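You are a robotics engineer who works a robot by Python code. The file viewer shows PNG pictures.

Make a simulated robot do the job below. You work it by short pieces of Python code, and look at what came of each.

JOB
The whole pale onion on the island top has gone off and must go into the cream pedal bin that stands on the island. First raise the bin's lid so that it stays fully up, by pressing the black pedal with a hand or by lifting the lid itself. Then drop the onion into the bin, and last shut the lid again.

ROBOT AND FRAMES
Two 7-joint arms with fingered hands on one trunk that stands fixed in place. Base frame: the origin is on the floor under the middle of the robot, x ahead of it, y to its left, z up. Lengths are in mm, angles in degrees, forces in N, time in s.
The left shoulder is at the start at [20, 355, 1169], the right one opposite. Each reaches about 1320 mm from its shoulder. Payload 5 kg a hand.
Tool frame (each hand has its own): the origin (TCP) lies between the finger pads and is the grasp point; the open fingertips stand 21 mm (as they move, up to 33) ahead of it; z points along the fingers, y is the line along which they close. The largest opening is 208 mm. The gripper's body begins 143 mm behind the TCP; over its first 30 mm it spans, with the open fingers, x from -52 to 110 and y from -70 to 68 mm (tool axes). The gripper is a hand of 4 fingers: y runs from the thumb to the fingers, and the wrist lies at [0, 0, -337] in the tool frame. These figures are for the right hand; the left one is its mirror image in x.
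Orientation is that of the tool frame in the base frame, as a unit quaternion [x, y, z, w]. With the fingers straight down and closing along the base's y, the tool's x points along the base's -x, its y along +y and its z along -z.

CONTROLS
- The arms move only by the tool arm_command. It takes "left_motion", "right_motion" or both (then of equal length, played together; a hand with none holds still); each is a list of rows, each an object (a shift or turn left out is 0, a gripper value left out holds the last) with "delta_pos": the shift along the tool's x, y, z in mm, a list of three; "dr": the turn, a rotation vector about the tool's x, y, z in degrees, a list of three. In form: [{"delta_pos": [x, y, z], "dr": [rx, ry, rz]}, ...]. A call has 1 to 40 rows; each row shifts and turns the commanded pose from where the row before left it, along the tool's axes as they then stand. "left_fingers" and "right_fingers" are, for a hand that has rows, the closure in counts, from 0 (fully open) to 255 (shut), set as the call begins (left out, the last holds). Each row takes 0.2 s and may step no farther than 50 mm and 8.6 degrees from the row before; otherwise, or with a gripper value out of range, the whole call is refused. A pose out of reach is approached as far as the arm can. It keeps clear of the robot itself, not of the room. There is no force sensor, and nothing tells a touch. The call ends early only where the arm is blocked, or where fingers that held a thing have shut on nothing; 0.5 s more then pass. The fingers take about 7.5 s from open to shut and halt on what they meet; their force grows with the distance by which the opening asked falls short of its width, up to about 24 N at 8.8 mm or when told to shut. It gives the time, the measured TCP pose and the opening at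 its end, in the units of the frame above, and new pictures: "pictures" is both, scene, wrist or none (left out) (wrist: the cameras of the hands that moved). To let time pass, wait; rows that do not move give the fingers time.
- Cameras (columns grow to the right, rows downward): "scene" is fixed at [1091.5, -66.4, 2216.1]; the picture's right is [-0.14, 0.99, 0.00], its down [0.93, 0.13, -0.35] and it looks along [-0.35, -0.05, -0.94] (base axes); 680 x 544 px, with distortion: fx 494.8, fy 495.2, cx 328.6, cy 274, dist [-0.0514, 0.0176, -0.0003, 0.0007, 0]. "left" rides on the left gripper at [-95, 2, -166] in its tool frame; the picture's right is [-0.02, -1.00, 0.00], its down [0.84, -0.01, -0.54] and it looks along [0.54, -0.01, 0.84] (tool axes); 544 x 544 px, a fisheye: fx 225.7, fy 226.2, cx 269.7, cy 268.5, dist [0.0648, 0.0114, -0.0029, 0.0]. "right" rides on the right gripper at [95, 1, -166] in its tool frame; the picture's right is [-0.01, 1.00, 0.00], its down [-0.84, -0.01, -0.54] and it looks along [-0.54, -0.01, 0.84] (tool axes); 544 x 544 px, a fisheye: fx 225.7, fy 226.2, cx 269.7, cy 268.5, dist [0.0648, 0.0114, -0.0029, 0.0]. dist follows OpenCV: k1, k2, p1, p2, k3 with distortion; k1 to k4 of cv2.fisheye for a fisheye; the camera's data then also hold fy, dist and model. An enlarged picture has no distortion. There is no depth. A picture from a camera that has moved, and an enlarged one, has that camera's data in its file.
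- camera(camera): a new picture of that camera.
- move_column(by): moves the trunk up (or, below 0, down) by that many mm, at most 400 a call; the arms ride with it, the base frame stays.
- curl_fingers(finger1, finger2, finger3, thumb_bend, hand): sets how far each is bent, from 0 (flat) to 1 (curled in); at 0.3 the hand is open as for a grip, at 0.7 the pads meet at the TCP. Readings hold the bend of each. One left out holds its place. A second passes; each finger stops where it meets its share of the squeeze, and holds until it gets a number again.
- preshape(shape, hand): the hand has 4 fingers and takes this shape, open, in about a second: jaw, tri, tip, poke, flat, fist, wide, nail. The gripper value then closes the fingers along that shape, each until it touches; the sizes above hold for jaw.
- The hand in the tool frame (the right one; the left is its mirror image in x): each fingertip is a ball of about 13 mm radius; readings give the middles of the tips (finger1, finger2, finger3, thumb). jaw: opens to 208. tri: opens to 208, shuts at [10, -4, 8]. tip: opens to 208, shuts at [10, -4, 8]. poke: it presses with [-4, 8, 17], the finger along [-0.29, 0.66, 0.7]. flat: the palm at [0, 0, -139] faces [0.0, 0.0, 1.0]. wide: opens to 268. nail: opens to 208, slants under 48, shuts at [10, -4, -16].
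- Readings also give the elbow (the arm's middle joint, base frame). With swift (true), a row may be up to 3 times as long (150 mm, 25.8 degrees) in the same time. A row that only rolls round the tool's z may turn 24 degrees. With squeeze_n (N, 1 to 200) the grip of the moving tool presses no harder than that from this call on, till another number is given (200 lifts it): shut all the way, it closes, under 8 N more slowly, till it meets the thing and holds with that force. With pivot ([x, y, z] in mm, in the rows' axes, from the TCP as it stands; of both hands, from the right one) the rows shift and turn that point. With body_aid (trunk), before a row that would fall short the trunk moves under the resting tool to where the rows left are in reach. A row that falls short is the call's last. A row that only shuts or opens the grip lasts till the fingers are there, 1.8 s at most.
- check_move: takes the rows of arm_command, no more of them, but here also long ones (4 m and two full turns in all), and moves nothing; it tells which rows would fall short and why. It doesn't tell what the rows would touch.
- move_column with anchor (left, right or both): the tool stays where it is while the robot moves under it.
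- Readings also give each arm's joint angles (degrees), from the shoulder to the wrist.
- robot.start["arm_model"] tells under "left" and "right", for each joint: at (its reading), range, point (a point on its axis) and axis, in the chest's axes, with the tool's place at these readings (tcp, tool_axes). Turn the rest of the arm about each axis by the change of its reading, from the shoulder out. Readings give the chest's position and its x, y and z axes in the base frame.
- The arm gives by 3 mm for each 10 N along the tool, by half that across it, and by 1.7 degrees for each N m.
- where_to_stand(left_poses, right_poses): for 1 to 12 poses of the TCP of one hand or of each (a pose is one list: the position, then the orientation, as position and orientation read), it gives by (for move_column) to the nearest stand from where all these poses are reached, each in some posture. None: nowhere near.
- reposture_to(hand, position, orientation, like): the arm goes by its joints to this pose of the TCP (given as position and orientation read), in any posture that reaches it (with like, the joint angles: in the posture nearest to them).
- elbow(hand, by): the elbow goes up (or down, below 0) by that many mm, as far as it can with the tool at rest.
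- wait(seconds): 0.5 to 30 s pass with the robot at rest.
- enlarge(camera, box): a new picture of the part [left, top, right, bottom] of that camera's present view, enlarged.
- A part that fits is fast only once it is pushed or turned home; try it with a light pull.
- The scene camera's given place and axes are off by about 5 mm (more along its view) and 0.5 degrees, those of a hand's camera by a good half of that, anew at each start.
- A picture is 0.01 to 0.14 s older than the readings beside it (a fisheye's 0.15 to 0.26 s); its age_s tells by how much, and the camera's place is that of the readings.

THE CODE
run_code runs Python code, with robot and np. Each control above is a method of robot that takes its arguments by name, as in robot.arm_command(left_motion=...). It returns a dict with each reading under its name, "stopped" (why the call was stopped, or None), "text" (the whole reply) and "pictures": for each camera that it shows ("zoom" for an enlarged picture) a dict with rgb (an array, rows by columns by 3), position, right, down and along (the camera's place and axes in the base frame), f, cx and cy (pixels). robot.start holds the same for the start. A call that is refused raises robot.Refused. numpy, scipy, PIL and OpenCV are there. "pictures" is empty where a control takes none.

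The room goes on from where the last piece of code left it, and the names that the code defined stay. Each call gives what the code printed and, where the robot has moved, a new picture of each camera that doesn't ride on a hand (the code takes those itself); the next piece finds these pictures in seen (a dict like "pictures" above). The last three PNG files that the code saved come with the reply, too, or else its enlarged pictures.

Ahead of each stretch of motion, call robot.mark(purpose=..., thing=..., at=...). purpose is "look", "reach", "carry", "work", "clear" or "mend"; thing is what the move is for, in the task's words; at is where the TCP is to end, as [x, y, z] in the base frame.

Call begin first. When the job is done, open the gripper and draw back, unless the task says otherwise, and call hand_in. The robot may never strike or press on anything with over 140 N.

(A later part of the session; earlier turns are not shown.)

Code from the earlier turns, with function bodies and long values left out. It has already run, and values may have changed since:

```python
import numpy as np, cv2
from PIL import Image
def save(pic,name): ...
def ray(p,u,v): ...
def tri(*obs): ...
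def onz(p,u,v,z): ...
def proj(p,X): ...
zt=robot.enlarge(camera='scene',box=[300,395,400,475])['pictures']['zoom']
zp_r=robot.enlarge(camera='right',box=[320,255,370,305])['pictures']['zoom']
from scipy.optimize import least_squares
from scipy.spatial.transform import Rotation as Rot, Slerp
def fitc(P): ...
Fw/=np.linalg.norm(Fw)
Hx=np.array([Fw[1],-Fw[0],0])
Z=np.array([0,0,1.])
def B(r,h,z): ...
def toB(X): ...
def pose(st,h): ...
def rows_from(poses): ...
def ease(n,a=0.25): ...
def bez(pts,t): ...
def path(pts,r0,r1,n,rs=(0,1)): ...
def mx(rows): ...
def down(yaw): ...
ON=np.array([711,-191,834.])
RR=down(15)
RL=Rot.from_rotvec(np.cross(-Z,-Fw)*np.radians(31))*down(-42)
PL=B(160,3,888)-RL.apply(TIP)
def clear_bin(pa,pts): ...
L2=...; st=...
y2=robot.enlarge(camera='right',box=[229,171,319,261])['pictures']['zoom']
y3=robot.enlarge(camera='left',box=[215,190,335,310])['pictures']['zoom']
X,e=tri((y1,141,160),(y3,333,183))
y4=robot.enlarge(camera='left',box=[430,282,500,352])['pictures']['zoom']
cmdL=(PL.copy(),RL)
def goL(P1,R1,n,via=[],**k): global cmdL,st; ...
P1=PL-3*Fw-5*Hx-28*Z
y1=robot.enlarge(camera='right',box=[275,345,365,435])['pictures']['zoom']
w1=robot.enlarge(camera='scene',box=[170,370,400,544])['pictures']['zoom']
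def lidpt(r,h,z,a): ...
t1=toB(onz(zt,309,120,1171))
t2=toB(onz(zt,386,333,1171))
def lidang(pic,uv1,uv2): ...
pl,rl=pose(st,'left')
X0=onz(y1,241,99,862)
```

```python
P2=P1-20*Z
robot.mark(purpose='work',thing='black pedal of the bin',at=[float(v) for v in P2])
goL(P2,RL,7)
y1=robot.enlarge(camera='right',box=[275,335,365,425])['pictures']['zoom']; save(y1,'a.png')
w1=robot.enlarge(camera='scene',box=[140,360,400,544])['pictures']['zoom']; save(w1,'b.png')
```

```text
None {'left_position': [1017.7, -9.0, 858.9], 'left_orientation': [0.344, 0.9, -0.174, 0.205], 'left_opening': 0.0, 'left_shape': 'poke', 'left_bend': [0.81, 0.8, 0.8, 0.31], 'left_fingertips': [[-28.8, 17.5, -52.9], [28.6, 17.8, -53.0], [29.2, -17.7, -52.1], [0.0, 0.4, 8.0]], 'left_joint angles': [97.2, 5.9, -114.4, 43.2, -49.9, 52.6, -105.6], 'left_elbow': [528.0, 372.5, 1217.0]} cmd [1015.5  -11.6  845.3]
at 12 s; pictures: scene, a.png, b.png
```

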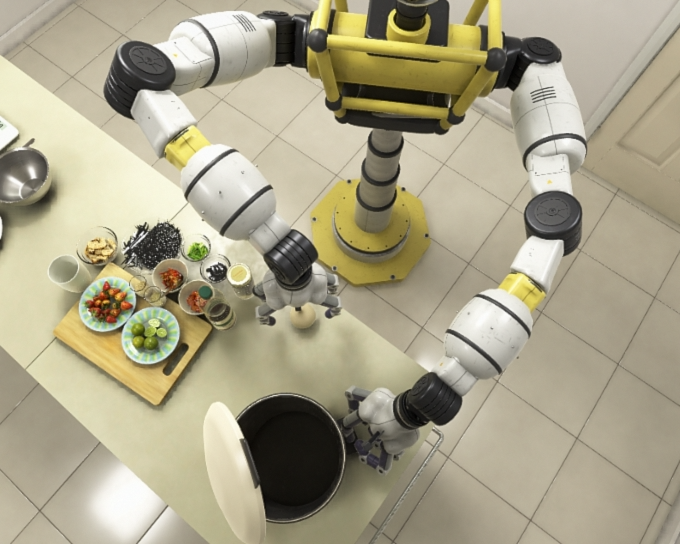

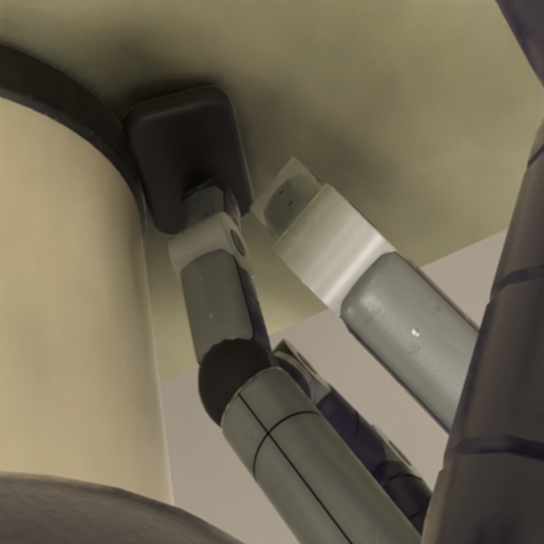

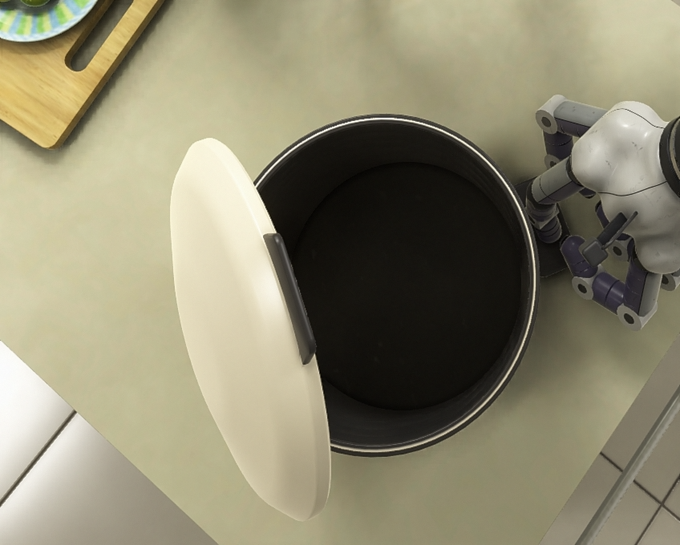

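```python
print(lidang(w1,(279,235),(315,352)))
print(fitc([onz(w1,*uv,1163) for uv in [(385,114),(540,280),(375,457),(256,180),(485,410)]]))
pl,rl=pose(st,'left'); print(toB(pl+rl.apply(st['left_fingertips'][3])))
print('defl tool',rl.inv().apply(pl-P2-(np.array([1018.7,-5.1,896.0])-PL)), np.degrees((RL.inv()*rl).as_rotvec()))
for dz in (20,25,30,35): print(dz,proj(y1,X0-dz*Z))
y3=robot.enlarge(camera='left',box=[180,170,370,360])['pictures']['zoom']
def bright(pic,name,g=0.55): Image.fromarray((255*(np.asarray(pic['rgb'])/255.)**g).astype(np.uint8)).save(name)
bright(y3,'a.png')
y5=robot.enlarge(camera='right',box=[285,340,335,390])['pictures']['zoom']; bright(y5,'b.png')
```

```text
(np.float64(70.5), np.float64(5.947901193119649))
(array([1096.4, -156. ,  124.8]), np.float64(0.3))
[158.9   2.2 852. ]
defl tool [-6.03699955  0.26638136 -9.3482736 ] [-0.03230583 -0.20869997 -0.13628478]
20 [[235.74485257 109.09361074]]
25 [[233.5371378  98.9096379]]
30 [[231.37151252  88.91981972]]
35 [[229.24678444  79.11865639]]
at 12 s; pictures: a.png, b.png
```

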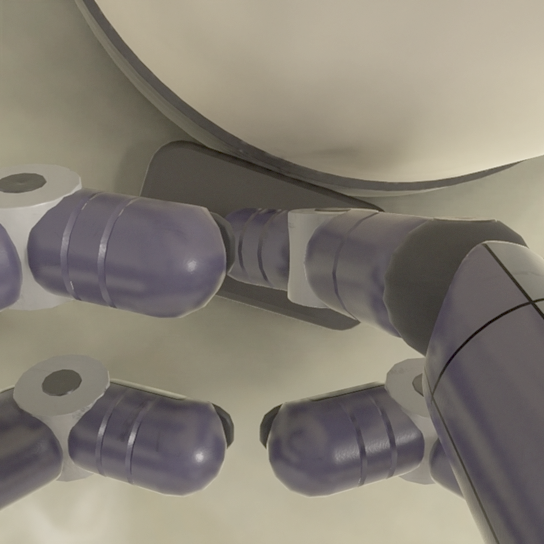

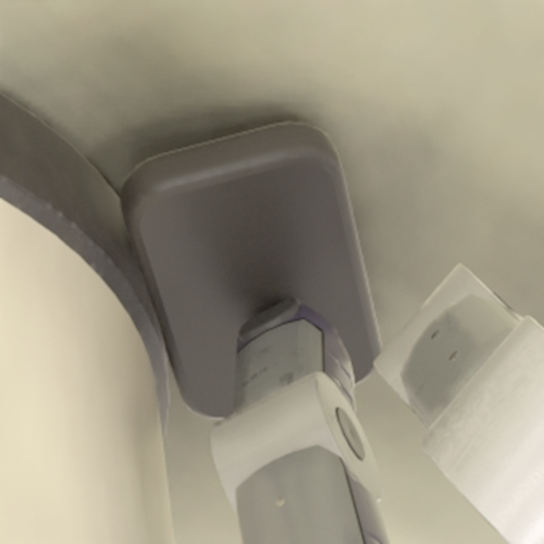

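```python
P3=P2-6*Z
robot.mark(purpose='work',thing='black pedal of the bin',at=[float(v) for v in P3])
goL(P3,RL,3)
y5=robot.enlarge(camera='right',box=[285,340,335,390])['pictures']['zoom']; bright(y5,'a.png')
w1=robot.enlarge(camera='scene',box=[140,360,400,544])['pictures']['zoom']; save(w1,'b.png')
```

```text
None {'left_position': [1018.7, -9.3, 857.4], 'left_orientation': [0.343, 0.9, -0.174, 0.205], 'left_opening': 0.0, 'left_shape': 'poke', 'left_bend': [0.81, 0.8, 0.8, 0.3], 'left_fingertips': [[-28.8, 17.5, -52.9], [28.6, 17.8, -53.0], [29.2, -17.7, -52.1], [-0.2, 1.1, 9.4]], 'left_joint angles': [97.1, 5.9, -114.3, 43.2, -49.9, 52.5, -105.6], 'left_elbow': [528.0, 372.5, 1217.0]} cmd [1015.5  -11.6  839.3]
at 13 s; pictures: scene, a.png, b.png
```

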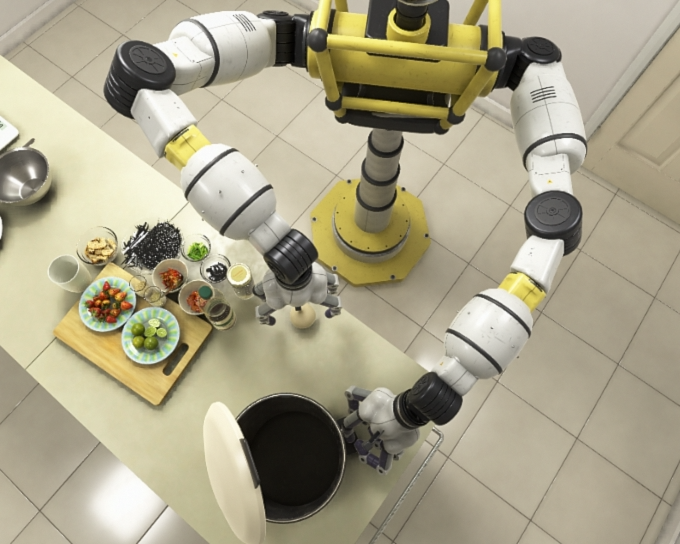

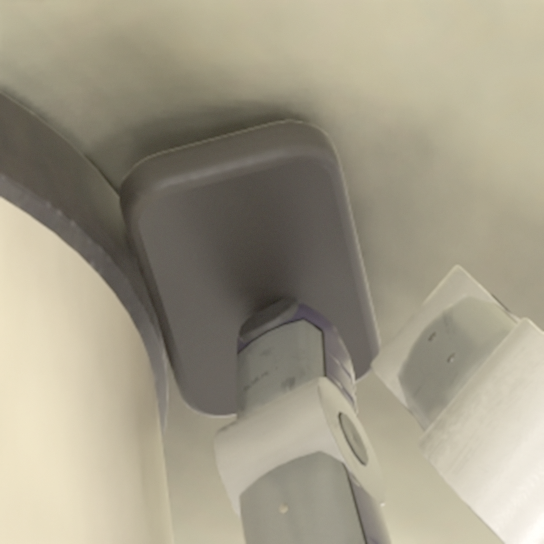

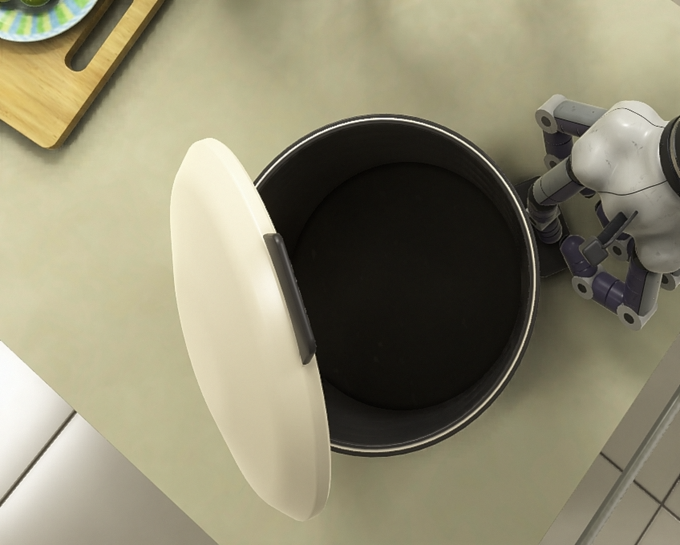

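```python
P4=P3+22*Z
robot.mark(purpose='clear',thing='black pedal of the bin',at=[float(v) for v in P4])
goL(P4,RL,6)
y5=robot.enlarge(camera='right',box=[285,340,335,390])['pictures']['zoom']; bright(y5,'a.png')
w1=robot.enlarge(camera='scene',box=[140,360,400,544])['pictures']['zoom']; save(w1,'b.png')
```

```text
None {'left_position': [1016.4, -10.7, 864.2], 'left_orientation': [0.345, 0.899, -0.174, 0.204], 'left_opening': 0.0, 'left_shape': 'poke', 'left_bend': [0.81, 0.8, 0.8, 0.3], 'left_fingertips': [[-28.8, 17.5, -52.9], [28.6, 17.8, -53.0], [29.2, -17.7, -52.1], [0.0, -2.0, 10.0]], 'left_joint angles': [97.7, 5.8, -114.1, 43.3, -50.2, 53.2, -105.2], 'left_elbow': [526.9, 373.0, 1222.5]} cmd [1015.5  -11.6  861.3]
at 15 s; pictures: scene, a.png, b.png
```

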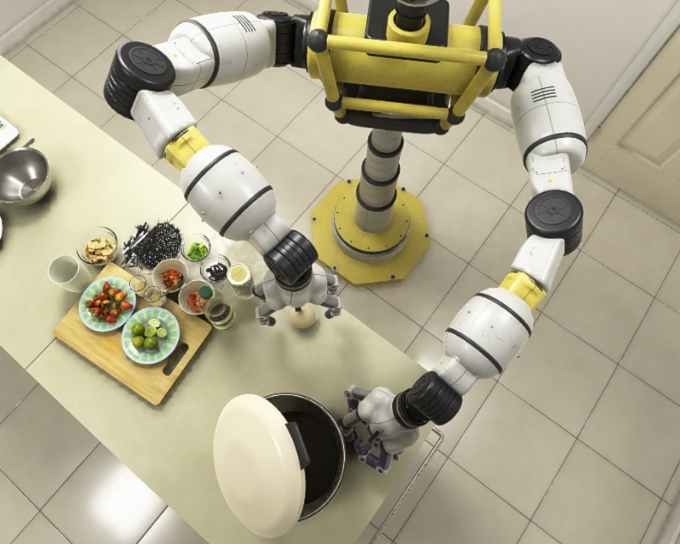

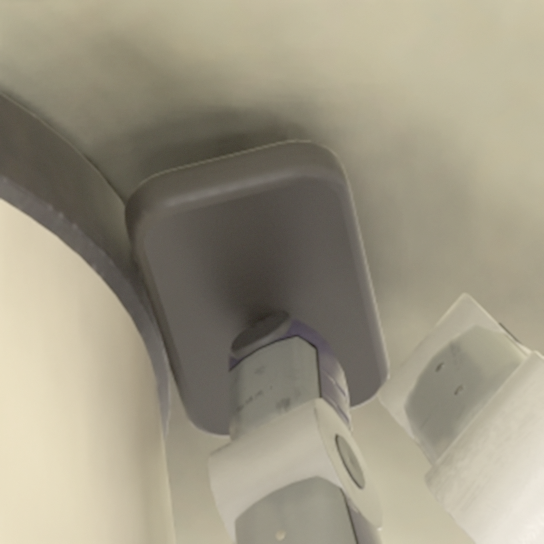

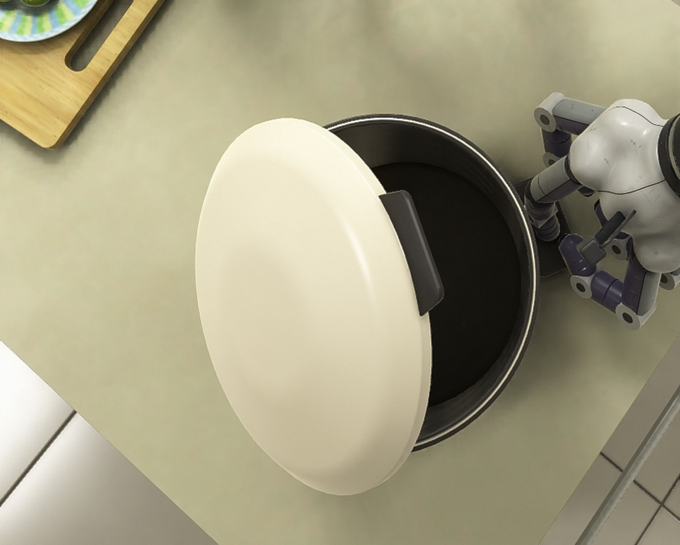

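```python
print(st['text'])
print(lidang(w1,(408,191),(444,297)))
st=robot.wait(seconds=1.0); print(st['text'])
y5=robot.enlarge(camera='right',box=[285,340,335,390])['pictures']['zoom']; bright(y5,'a.png')
w1=robot.enlarge(camera='scene',box=[140,360,400,544])['pictures']['zoom']; save(w1,'b.png')
y3=robot.enlarge(camera='left',box=[180,170,370,360])['pictures']['zoom']; bright(y3,'c.png')
```

```text
time: 14.3
left_position: [1016.4, -10.7, 864.2]
left_orientation: [0.345, 0.899, -0.174, 0.204]
left_opening: 0.0
left_shape: poke
left_bend: [0.81, 0.8, 0.8, 0.3]
left_fingertips: [[-28.8, 17.5, -52.9], [28.6, 17.8, -53.0], [29.2, -17.7, -52.1], [0.0, -2.0, 10.0]]
left_joint angles: [97.7, 5.8, -114.1, 43.3, -50.2, 53.2, -105.2]
left_elbow: [526.9, 373.0, 1222.5]
right_position: [710.5, -190.8, 945.3]
right_orientation: [-0.132, 0.991, -0.002, -0.001]
right_opening: 128.9
right_shape: jaw
right_bend: [0.45, 0.45, 0.45, 0.45]
right_fingertips: [[29.0, 78.3, 8.6], [-29.9, 78.2, 8.2], [-28.6, -78.0, 8.5], [29.3, -78.4, 8.1]]
right_joint angles: [124.2, 24.6, -125.3, 94.6, -59.2, 71.1, 129.8]
right_elbow: [424.9, -538.6, 1418.5]
left joints allow a turn about the tool's z of: [70.0, -290.0]
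trunk travel left (down, up): [-547.0, 74.0]
chest position: [-0.1, 0.1, 1170.0]
chest axes: [[1.0, -0.0001, -0.0016], [0.0001, 1.0, 0.0], [0.0016, 0.0, 1.0]]
(np.float64(51.0), np.float64(2.8238525898822284))
time: 16.1
left_position: [1017.0, -10.9, 868.4]
left_orientation: [0.345, 0.9, -0.174, 0.203]
left_opening: 0.0
left_shape: poke
left_bend: [0.81, 0.8, 0.8, 0.3]
left_fingertips: [[-28.8, 17.5, -52.9], [28.6, 17.8, -53.0], [29.2, -17.7, -52.1], [0.6, 0.2, 8.4]]
left_joint angles: [97.8, 5.9, -114.0, 43.3, -50.1, 53.3, -105.2]
left_elbow: [528.3, 375.6, 1221.3]
right_position: [710.3, -190.8, 945.3]
right_orientation: [-0.132, 0.991, -0.002, -0.001]
right_opening: 128.9
right_shape: jaw
right_bend: [0.45, 0.45, 0.45, 0.45]
right_fingertips: [[29.0, 78.3, 8.6], [-29.9, 78.2, 8.2], [-28.6, -78.0, 8.5], [29.3, -78.4, 8.1]]
right_joint angles: [124.2, 24.6, -125.3, 94.6, -59.2, 71.1, 129.8]
right_elbow: [424.9, -538.6, 1418.5]
trunk travel left (down, up): [-547.0, 74.0]
chest position: [-0.4, 0.1, 1170.0]
chest axes: [[1.0, 0.0, -0.0013], [0.0, 1.0, 0.0], [0.0013, 0.0, 1.0]]
at 16 s; pictures: scene, a.png, b.png, c.png
```

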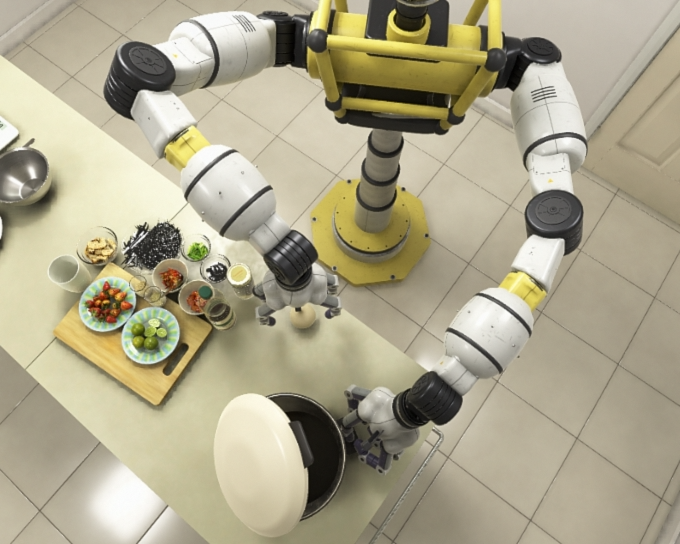

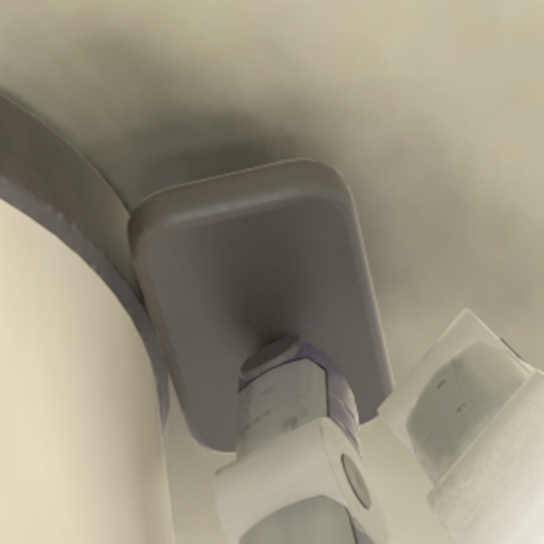

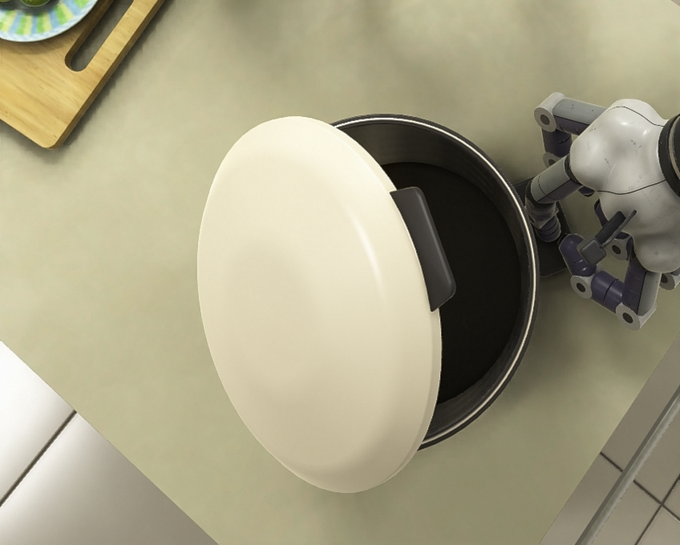

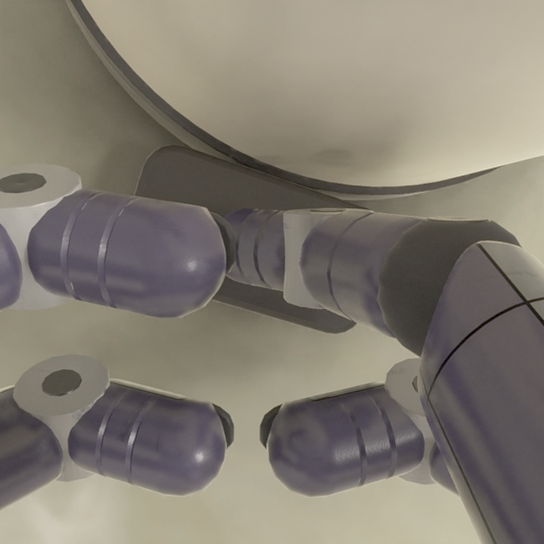

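```python
cmdR=(ON+[0,0,110],RR)
def show(h): print(st['stopped'],st['time'],{q:st[q] for q in st if q.startswith(h+'_')},st['chest position'])
def goB(PLn,RLn,PRn,RRn,n,viaL=[],viaR=[],**k):
    global cmdL,cmdR,st
    rl_=rows_from(path([cmdL[0],*viaL,PLn],cmdL[1],RLn,n)); rr_=rows_from(path([cmdR[0],*viaR,PRn],cmdR[1],RRn,n))
    st=robot.arm_command(left_motion=rl_,right_motion=rr_,**k); cmdL=(np.array(PLn,float),RLn); cmdR=(np.array(PRn,float),RRn)
    show('left');show('right')
def goR(PRn,RRn,n,via=[],rs=(0,1),**k):
    global cmdR,st
    rr_=rows_from(path([cmdR[0],*via,PRn],cmdR[1],RRn,n,rs))
    st=robot.arm_command(right_motion=rr_,**k); cmdR=(np.array(PRn,float),RRn)
    show('right'); print('cmd',np.round(PRn,1),'left',st['left_position'])
P5=P4-14*Z; G=np.array([709,-186,845.5])
robot.mark(purpose='work',thing='black pedal of the bin, held down (left hand), while the right hand reaches the onion',at=[float(v) for v in P5])
goB(P5,RL,G,RR,9,viaR=[G+[0,0,50]],right_fingers=115)
R3=robot.camera(camera='right')['pictures']['right']; save(R3,'a.png')
w1=robot.enlarge(camera='scene',box=[140,360,400,544])['pictures']['zoom']; save(w1,'b.png')
y4=robot.enlarge(camera='left',box=[420,250,544,374])['pictures']['zoom']; save(y4,'c.png')
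```

```text
None 18.3 {'left_position': [1017.4, -10.6, 857.8], 'left_orientation': [0.343, 0.9, -0.176, 0.205], 'left_opening': 0.0, 'left_shape': 'poke', 'left_bend': [0.81, 0.8, 0.8, 0.31], 'left_fingertips': [[-28.8, 17.5, -52.9], [28.6, 17.8, -53.0], [29.2, -17.7, -52.1], [0.6, 0.2, 8.4]], 'left_joint angles': [97.0, 5.9, -113.8, 43.1, -50.4, 52.8, -105.4], 'left_elbow': [530.1, 372.2, 1218.0]} [-0.3, 0.4, 1169.2]
None 18.3 {'right_position': [708.6, -186.2, 845.4], 'right_orientation': [-0.132, 0.991, -0.002, -0.001], 'right_opening': 114.3, 'right_shape': 'jaw', 'right_bend': [0.48, 0.48, 0.48, 0.48], 'right_fingertips': [[28.9, 69.8, 8.0], [-28.4, 69.6, 8.3], [-29.0, -70.2, 7.5], [28.8, -69.6, 8.4]], 'right_joint angles': [118.2, 23.4, -127.9, 96.2, -64.5, 64.2, 132.9], 'right_elbow': [451.9, -531.3, 1374.8]} [-0.3, 0.4, 1169.2]
at 18 s; pictures: scene, a.png, b.png, c.png
```

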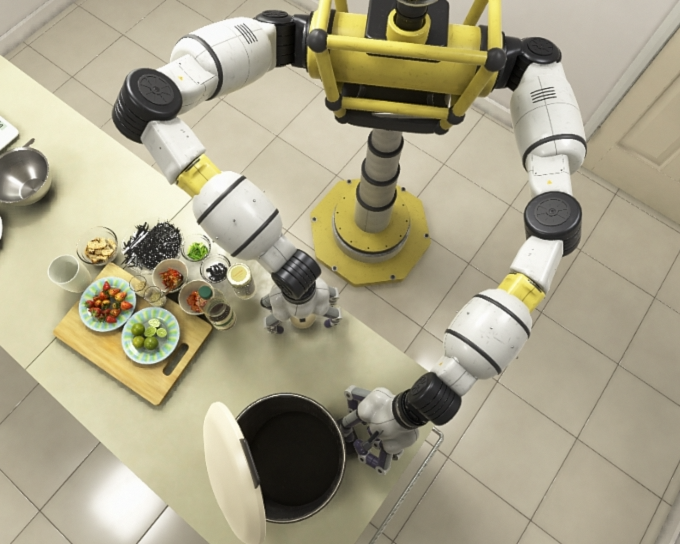

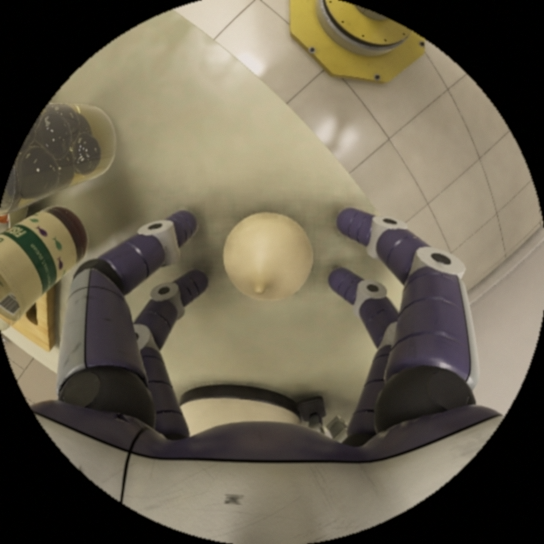

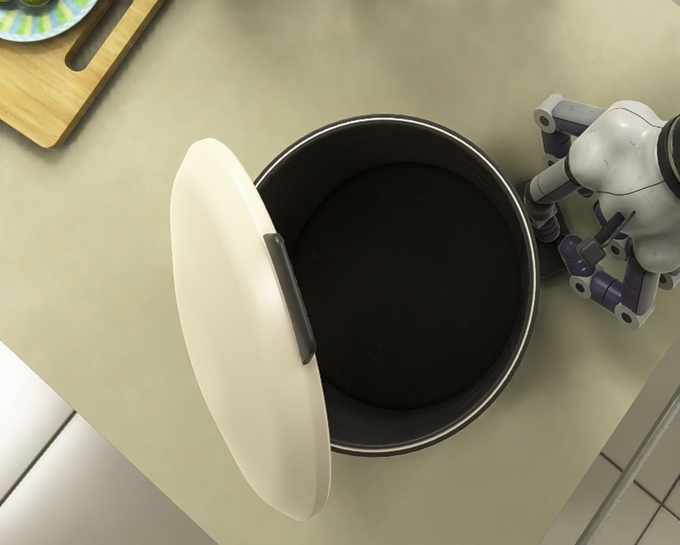

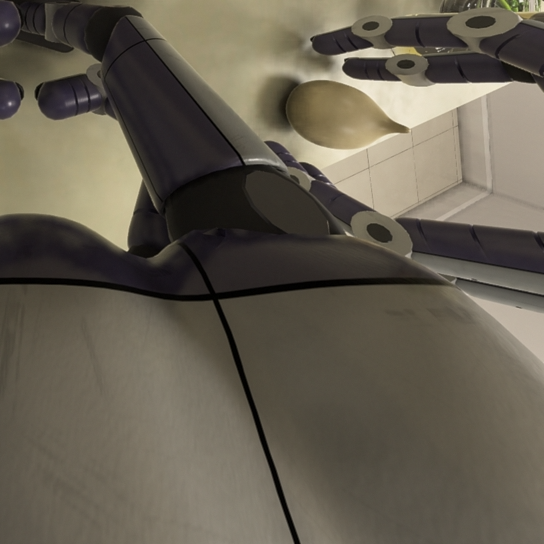

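```python
y6=robot.enlarge(camera='right',box=[280,380,340,440])['pictures']['zoom']; bright(y6,'a.png')
robot.mark(purpose='reach',thing='whole pale onion',at=[float(v) for v in G])
st=robot.arm_command(right_motion=[{},{}],right_fingers=255,squeeze_n=12); show('right')
R4=robot.camera(camera='right')['pictures']['right']; save(R4,'b.png')
w2=robot.enlarge(camera='scene',box=[240,255,365,355])['pictures']['zoom']; save(w2,'c.png')
```

```text
None 21.5 {'right_position': [708.7, -186.2, 845.1], 'right_orientation': [-0.132, 0.991, -0.002, -0.001], 'right_opening': 43.3, 'right_shape': 'jaw', 'right_bend': [0.62, 0.62, 0.62, 0.62], 'right_fingertips': [[29.5, 34.7, 8.0], [-29.7, 33.9, 8.2], [-29.0, -33.3, 8.0], [29.9, -32.3, 7.9]], 'right_joint angles': [118.2, 23.5, -128.0, 96.2, -64.5, 64.2, 132.9], 'right_elbow': [451.9, -531.3, 1374.8]} [-0.3, 0.4, 1169.2]
at 22 s; pictures: scene, a.png, b.png, c.png
```

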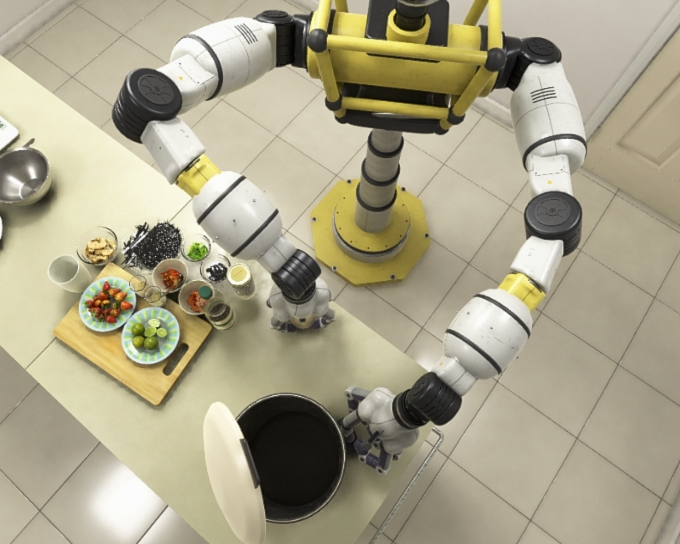

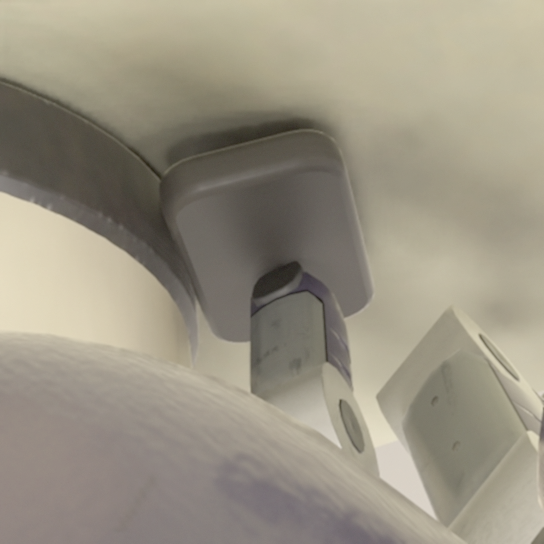

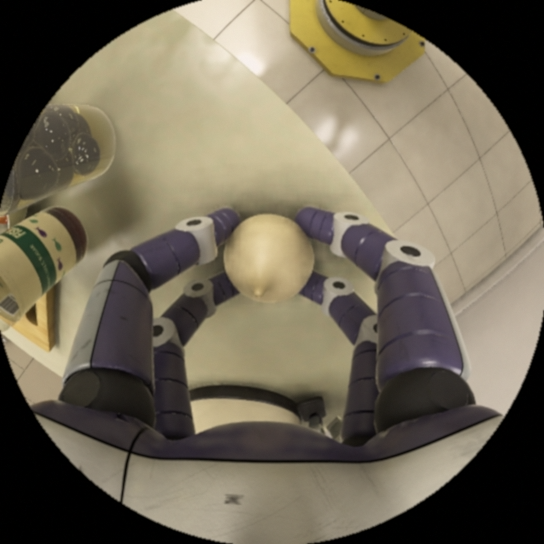

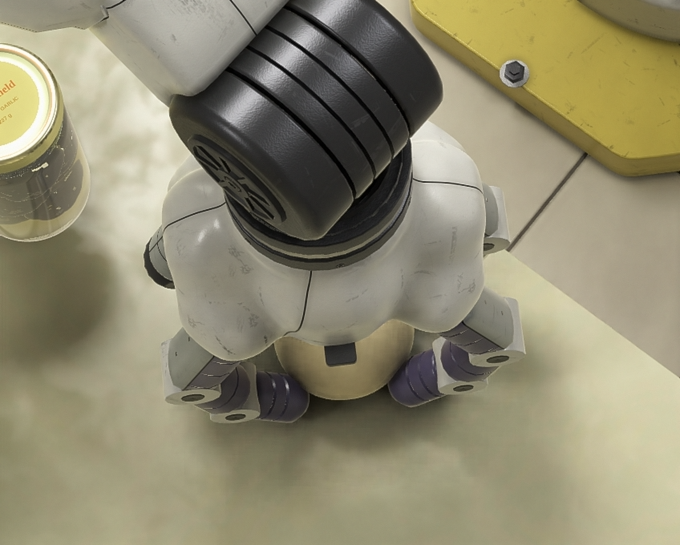

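```python
pr,rr=pose(st,'right')
for n,uv1,uv2 in [('prox-',(190,398),(159,331)),('dist-',(234,416),(196,286)),('prox+',(497,358),(377,327)),('dist+',(461,387),(339,285))]:
    X,e=tri((w2,*uv1),(R4,*uv2)); o,d=ray(R4,*uv2); o=rr.inv().apply(o-pr); d=rr.inv().apply(d)
    print(n,(o+d*(-15-o[0])/d[0]).round(0))
def lean(yaw,t): return Rot.from_euler('z',yaw,degrees=True)*Rot.from_euler('y',-t,degrees=True)*down(0)
RD=lean(20,48)
A1=B(55,-150,1285); A2=B(45,-10,1215)
pa=path([G,G+[0,0,250],[800,-185,1280],A1],RR,RD,22,rs=(0.2,1))
rows=rows_from(pa); print(mx(rows), A1,A2)
rp=dict(on=([0,0,0],40),t1=([29,34,8],13),t2=([-29,34,8],13),t3=([-29,-34,8],13),t4=([29,-34,8],13),k=([-29,-82,-62],22),cam=([110,0,-166],15),b=([-56,0,-200],0))
print(clear_bin(pa,rp))
c=robot.check_move(right_motion=rows+rows_from(path([A1,A2],RD,RD,6)))['text']; print(c)
if 'every row is in reach' in c:
    robot.mark(purpose='carry',thing='whole pale onion',at=[float(v) for v in A1])
    goR(A1,RD,22,via=[G+[0,0,250],[800,-185,1280]],rs=(0.2,1))
    R5=robot.camera(camera='right')['pictures']['right']; save(R5,'a.png')
    w1=robot.enlarge(camera='scene',box=[140,330,400,544])['pictures']['zoom']; save(w1,'b.png')
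```

```text
prox- [-15. -75. -73.]
dist- [-15. -62. -22.]
prox+ [-15.  71. -71.]
dist+ [-15.  56. -23.]
(np.float64(32.6), np.float64(3.6)) [ 935.96005148 -176.41740107 1285.        ] [1063.70042382 -118.25902012 1215.        ]
[206, 206, 206, 205, 205, 203, 178, 185, 192, 192, 166, 159, 136, 122, 105, 85, 63, 42, 36, 42, 44, 45, 45]
every row is in reach
right fingertips at the last pose, as now bent (base frame): [[1039.0, -89.0, 1189.0], [1076.0, -76.0, 1232.0], [1099.0, -139.0, 1232.0], [1062.0, -153.0, 1188.0]]
None 27.1 {'right_position': [936.6, -174.5, 1285.7], 'right_orientation': [-0.16, 0.899, 0.071, 0.401], 'right_opening': 43.2, 'right_shape': 'jaw', 'right_bend': [0.62, 0.62, 0.62, 0.62], 'right_fingertips': [[29.5, 34.7, 8.0], [-29.7, 33.9, 8.2], [-29.0, -33.3, 8.0], [29.9, -32.3, 7.9]], 'right_joint angles': [135.0, 30.0, -118.5, 86.0, -78.3, 49.0, 126.0], 'right_elbow': [356.4, -576.7, 1483.4]} [-0.4, 0.4, 1169.7]
cmd [ 936.  -176.4 1285. ] left [1017.5, -10.3, 858.2]
at 27 s; pictures: scene, a.png, b.png
```

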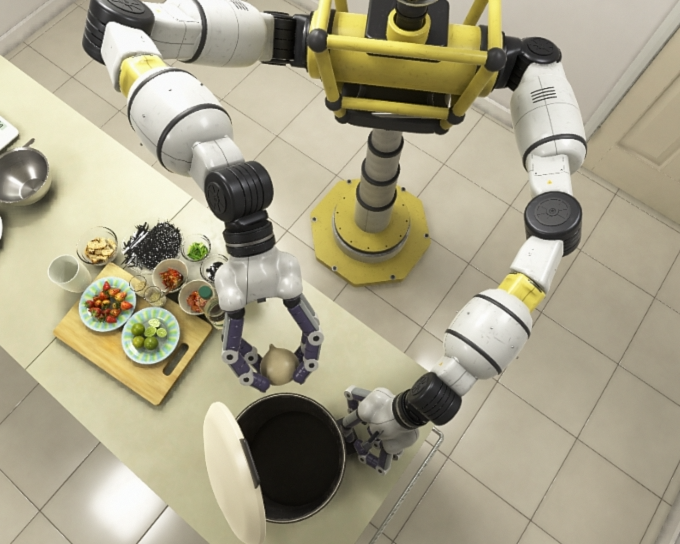

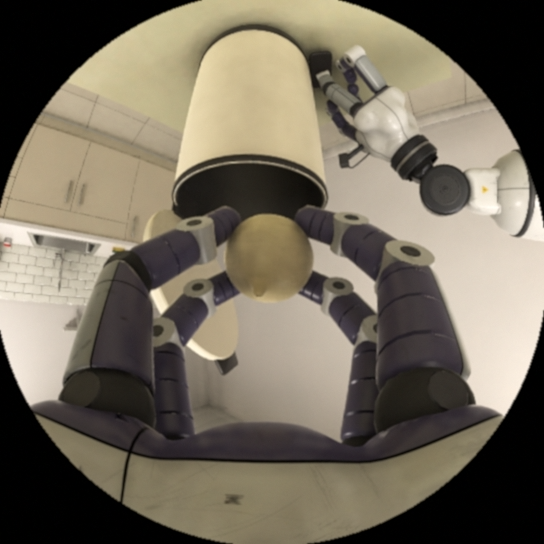

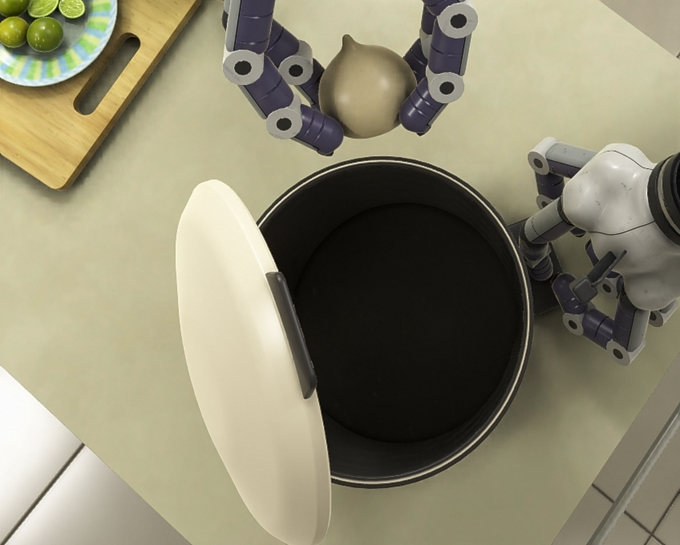

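```python
y7=robot.enlarge(camera='right',box=[130,140,340,350])['pictures']['zoom']; bright(y7,'a.png',0.7)
y8=robot.enlarge(camera='right',box=[170,300,260,390])['pictures']['zoom']; bright(y8,'b.png',0.7)
y9=robot.enlarge(camera='right',box=[135,185,215,265])['pictures']['zoom']; bright(y9,'c.png',0.7)
for z in (1160,1170,1175,1180,1190):
    print(z,fitc([onz(w1,*uv,z) for uv in [(385,159),(531,315),(375,485),(262,220),(485,438)]]),fitc([onz(R5,*uv,z) for uv in [(251,161),(174,200),(327,200),(200,170),(300,172)]]))
print(toB(tri((w1,280,273),(R5,224,375))[0]),toB(tri((w1,316,386),(R5,237,362))[0]))
```

```text
1160 (array([1096.7, -155.8,  123.3]), np.float64(0.9)) (array([1106.5, -149. ,  127.9]), np.float64(1.3))
1170 (array([1096.6, -154.9,  122.1]), np.float64(0.9)) (array([1085.7, -154.4,  120.2]), np.float64(1.2))
1175 (array([1096.6, -154.5,  121.6]), np.float64(0.9)) (array([1075.3, -157.1,  116.3]), np.float64(1.2))
1180 (array([1096.6, -154.1,  121. ]), np.float64(0.9)) (array([1064.9, -159.8,  112.4]), np.float64(1.1))
1190 (array([1096.5, -153.3,  119.8]), np.float64(0.9)) (array([1044.1, -165.2,  104.7]), np.float64(1.0))
[ -30.8  -33.2 1423.9] [ -31.3   34.7 1421.2]
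at 27 s; pictures: a.png, b.png, c.png
```

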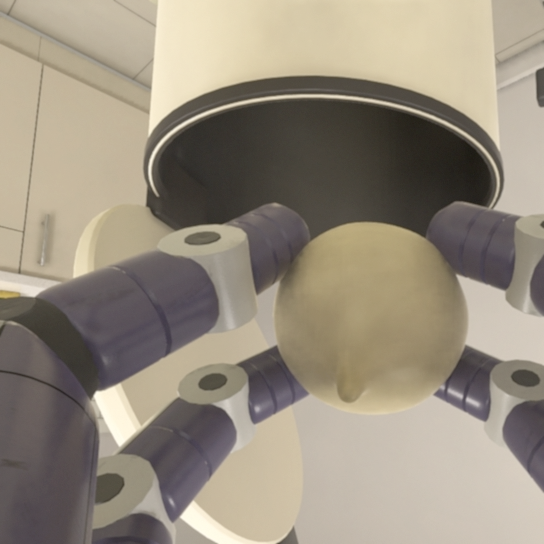

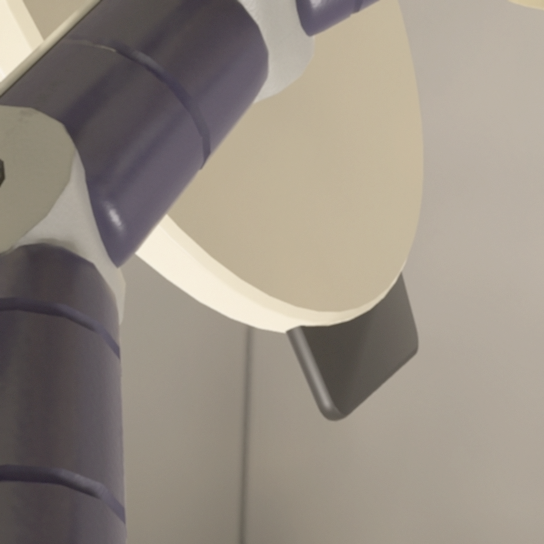

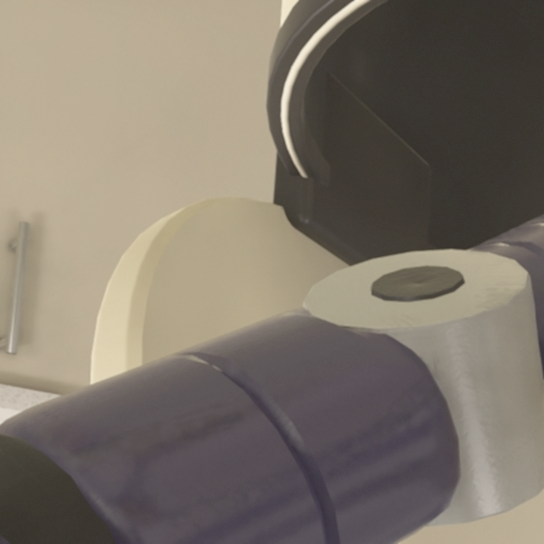

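```python
obs=[(y8,u,v) for u,v in [(423,160),(401,272),(330,312),(250,285),(170,215),(402,10)]]+[(y9,u,v) for u,v in [(143,330),(160,245),(215,200)]]+[(y7,302,470),(y7,125,395)]
def res(x):
    ang,zf,rad,h0=x
    c=lidpt(0,h0,zf,ang); n=lidpt(0,h0,zf+1,ang)-c; out=[]
    th=np.linspace(0,2*np.pi,1500); circ=np.array([c+rad*np.cos(t)*Hx+rad*np.sin(t)*np.cross(n,Hx) for t in th])
    for pic,u,v in obs:
        o,d=ray(pic,u,v); out.append(np.linalg.norm(np.cross(circ-o,d),axis=1).min())
    return np.r_[out,0.2*(rad-122),0.2*h0]
r=least_squares(res,[70,1165,122,0],diff_step=None,x_scale=[1,1,1,1]); print(r.x.round(1),r.fun.round(1))
ang,zf=r.x[:2]; c=lidpt(0,0,zf,ang); n=c-lidpt(0,0,zf+1,ang)
pr,rr=pose(st,'right')
o,d=ray(w1,222,68); o=rr.inv().apply(o-pr); d=rr.inv().apply(d); print('knuckle edge',o+d*(-43-o[0])/d[0])
o,d=ray(w1,478,18); o=rr.inv().apply(o-pr); d=rr.inv().apply(d); print('knuckle edge',o+d*(-43-o[0])/d[0])
off=pr-A1
for rt in (40,20,10,0):
    P_=B(rt,-5,1215)+off
    print(rt,[((P_+RD.apply(q)-c)@n).round(1) for q in ([-43,-88,-70],[-43,-72,-20],[-52,-72,-135],[-56,-70,-170])], toB(P_+RD.apply([-43,-88,-70])),toB(P_+RD.apply([-52,-72,-135])),toB(P_+RD.apply([-56,-70,-170])))
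```

```text
[  68.  1168.   120.6  -13.1] [ 0.3  0.4  0.5  0.1  0.3  0.9  0.2  0.6  0.5  0.6  0.3 -0.3 -2.6]
knuckle edge [-43.         -98.49518943 -66.79171842]
knuckle edge [-43.          83.70867921 -62.99327345]
40 [np.float64(24.6), np.float64(46.7), np.float64(26.3), np.float64(21.5)] [ -42.2  -39.6 1294.5] [ -20.1  -79.  1344.7] [ -14.6 -101.8 1371.1]
20 [np.float64(6.0), np.float64(28.1), np.float64(7.8), np.float64(3.0)] [ -62.2  -39.6 1294.5] [ -40.1  -79.  1344.7] [ -34.6 -101.8 1371.1]
10 [np.float64(-3.2), np.float64(18.8), np.float64(-1.5), np.float64(-6.3)] [ -72.2  -39.6 1294.5] [ -50.1  -79.  1344.7] [ -44.6 -101.8 1371.1]
0 [np.float64(-12.5), np.float64(9.6), np.float64(-10.8), np.float64(-15.6)] [ -82.2  -39.6 1294.5] [ -60.1  -79.  1344.7] [ -54.6 -101.8 1371.1]
at 27 s; pictures: none, as the robot has not moved
```

```python
wref=w1
A2=B(10,-5,1215)
robot.mark(purpose='carry',thing='whole pale onion',at=[float(v) for v in A2])
goR(A2,RD,14,via=[B(58,-40,1250),B(55,-5,1215)])
R6=robot.camera(camera='right')['pictures']['right']; save(R6,'a.png')
w1=robot.enlarge(camera='scene',box=[140,330,400,544])['pictures']['zoom']; save(w1,'b.png')
def overlay(p1,p2,name):
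    g1=np.asarray(p1['rgb']).mean(2); g2=np.asarray(p2['rgb']).mean(2)
    Image.fromarray(np.dstack([g1,g2,g2]).astype(np.uint8)).save(name)
overlay(wref,w1,'c.png')
```

```text
None 31.2 {'right_position': [1085.5, -144.8, 1215.9], 'right_orientation': [-0.16, 0.899, 0.071, 0.401], 'right_opening': 43.3, 'right_shape': 'jaw', 'right_bend': [0.62, 0.62, 0.62, 0.62], 'right_fingertips': [[29.5, 34.7, 8.0], [-29.7, 33.9, 8.2], [-29.0, -33.3, 8.0], [29.9, -32.3, 7.9]], 'right_joint angles': [120.5, 18.5, -115.6, 61.1, -74.9, 46.3, 113.0], 'right_elbow': [454.1, -486.1, 1404.5]} [-0.3, 0.5, 1169.4]
cmd [1084.8 -146.6 1215. ] left [1017.5, -10.4, 858.3]
at 31 s; pictures: scene, a.png, b.png, c.png
```

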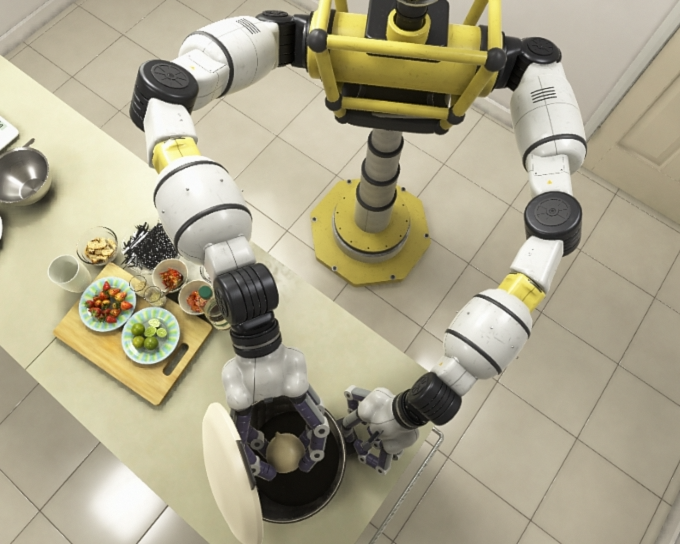

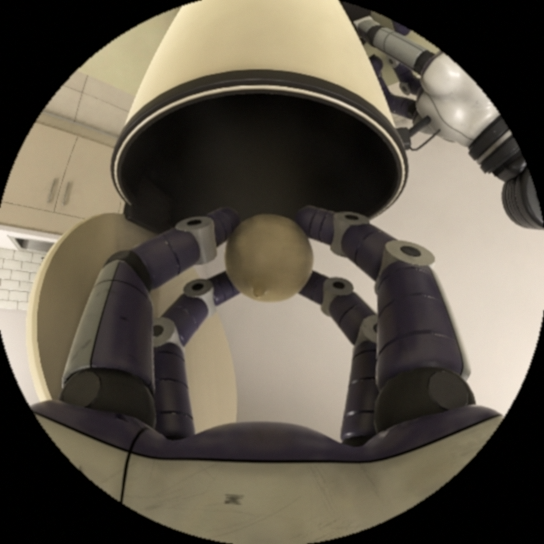

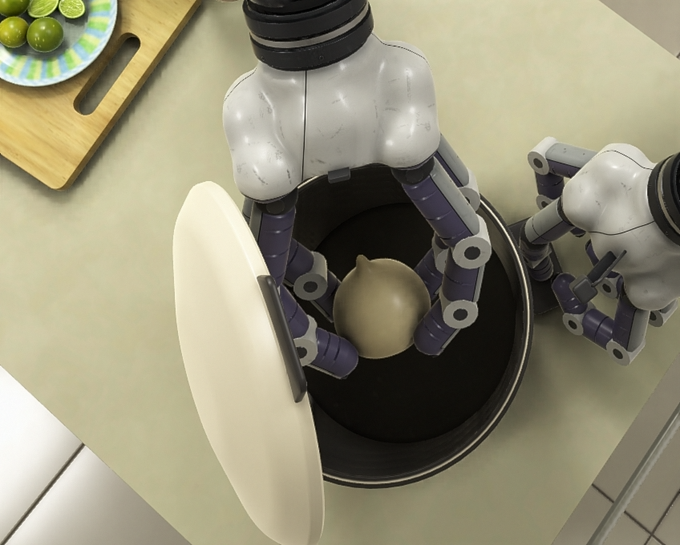

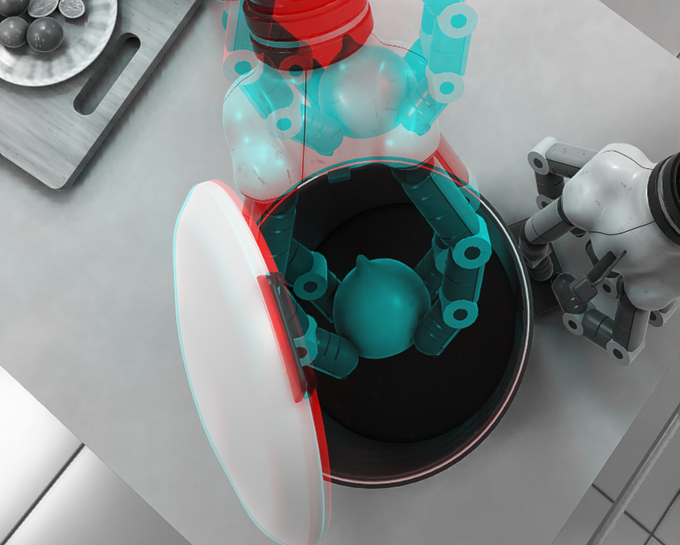

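```python
A3=B(-10,-5,1220)
robot.mark(purpose='work',thing="bin's lid",at=[float(v) for v in A3])
goR(A3,RD,6)
R6=robot.camera(camera='right')['pictures']['right']; save(R6,'a.png')
w1=robot.enlarge(camera='scene',box=[140,330,400,544])['pictures']['zoom']; save(w1,'b.png')
overlay(wref,w1,'c.png')
```

```text
None 32.8 {'right_position': [1094.3, -164.1, 1220.3], 'right_orientation': [-0.16, 0.899, 0.071, 0.401], 'right_opening': 43.5, 'right_shape': 'jaw', 'right_bend': [0.62, 0.62, 0.62, 0.62], 'right_fingertips': [[29.5, 34.7, 8.0], [-29.7, 33.9, 8.2], [-29.0, -33.3, 8.0], [29.1, -33.4, 7.3]], 'right_joint angles': [119.8, 19.1, -114.7, 59.1, -74.0, 47.0, 110.1], 'right_elbow': [457.4, -490.8, 1399.4]} [-0.3, 0.4, 1169.4]
cmd [1094.4 -164.2 1220. ] left [1017.4, -10.4, 858.0]
at 33 s; pictures: scene, a.png, b.png, c.png
```

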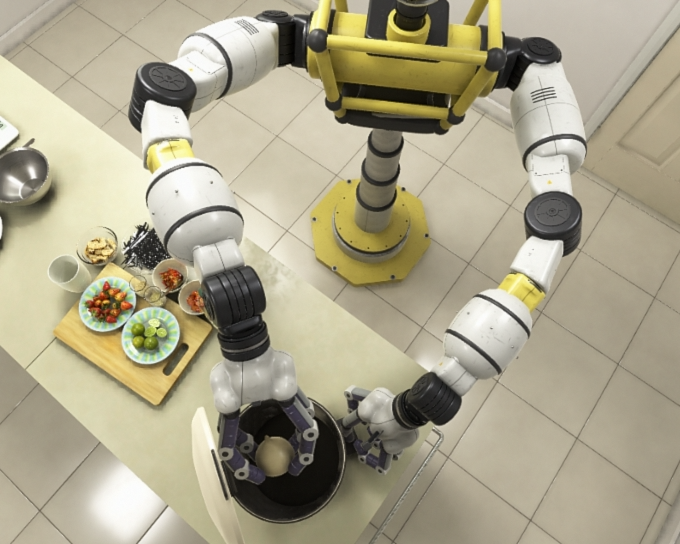

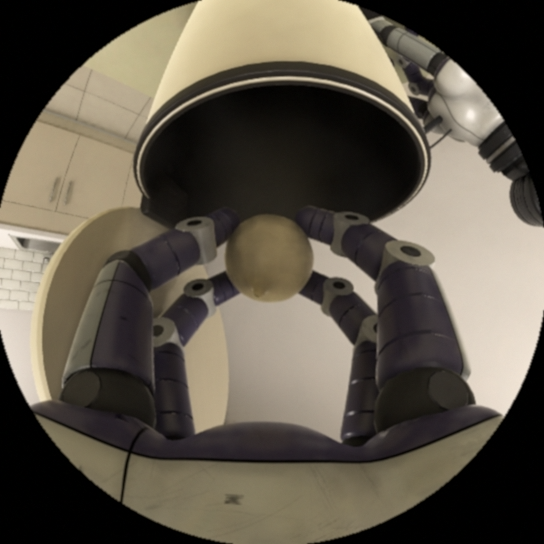

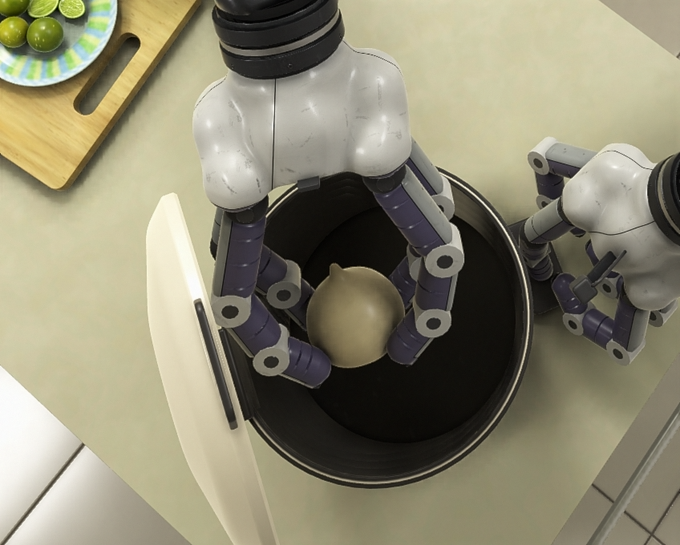

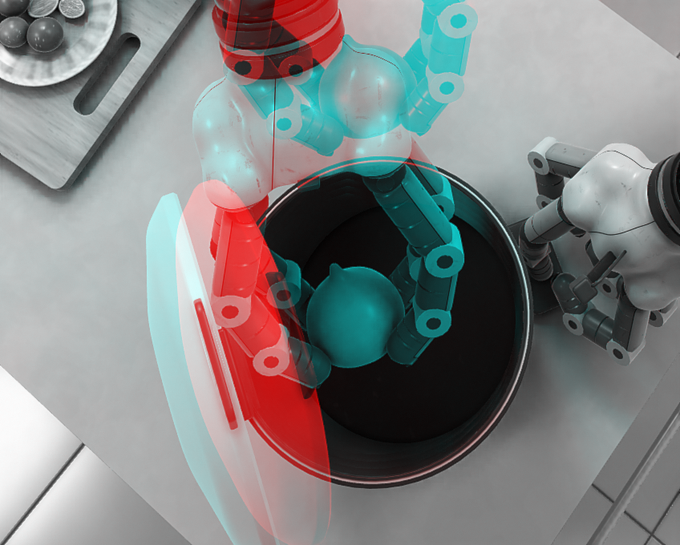

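```python
print(lidang(w1,(199,300),(233,426)))
A4=B(-31,-5,1222)
robot.mark(purpose='work',thing="bin's lid",at=[float(v) for v in A4])
goR(A4,RD,7)
R6=robot.camera(camera='right')['pictures']['right']; save(R6,'a.png')
w1=robot.enlarge(camera='scene',box=[110,330,370,544])['pictures']['zoom']; save(w1,'b.png')
```

```text
(np.float64(81.5), np.float64(11.881594774693195))
None 34.5 {'right_position': [1105.0, -182.0, 1221.8], 'right_orientation': [-0.16, 0.899, 0.071, 0.401], 'right_opening': 43.5, 'right_shape': 'jaw', 'right_bend': [0.62, 0.62, 0.62, 0.62], 'right_fingertips': [[29.5, 34.7, 8.0], [-29.7, 33.9, 8.2], [-29.0, -33.3, 8.0], [29.1, -33.4, 7.3]], 'right_joint angles': [118.7, 19.4, -113.7, 56.5, -73.0, 47.8, 106.8], 'right_elbow': [456.2, -490.6, 1394.1]} [-0.3, 0.4, 1169.4]
cmd [1104.4 -182.6 1222. ] left [1017.5, -10.4, 858.2]
at 35 s; pictures: scene, a.png, b.png
```

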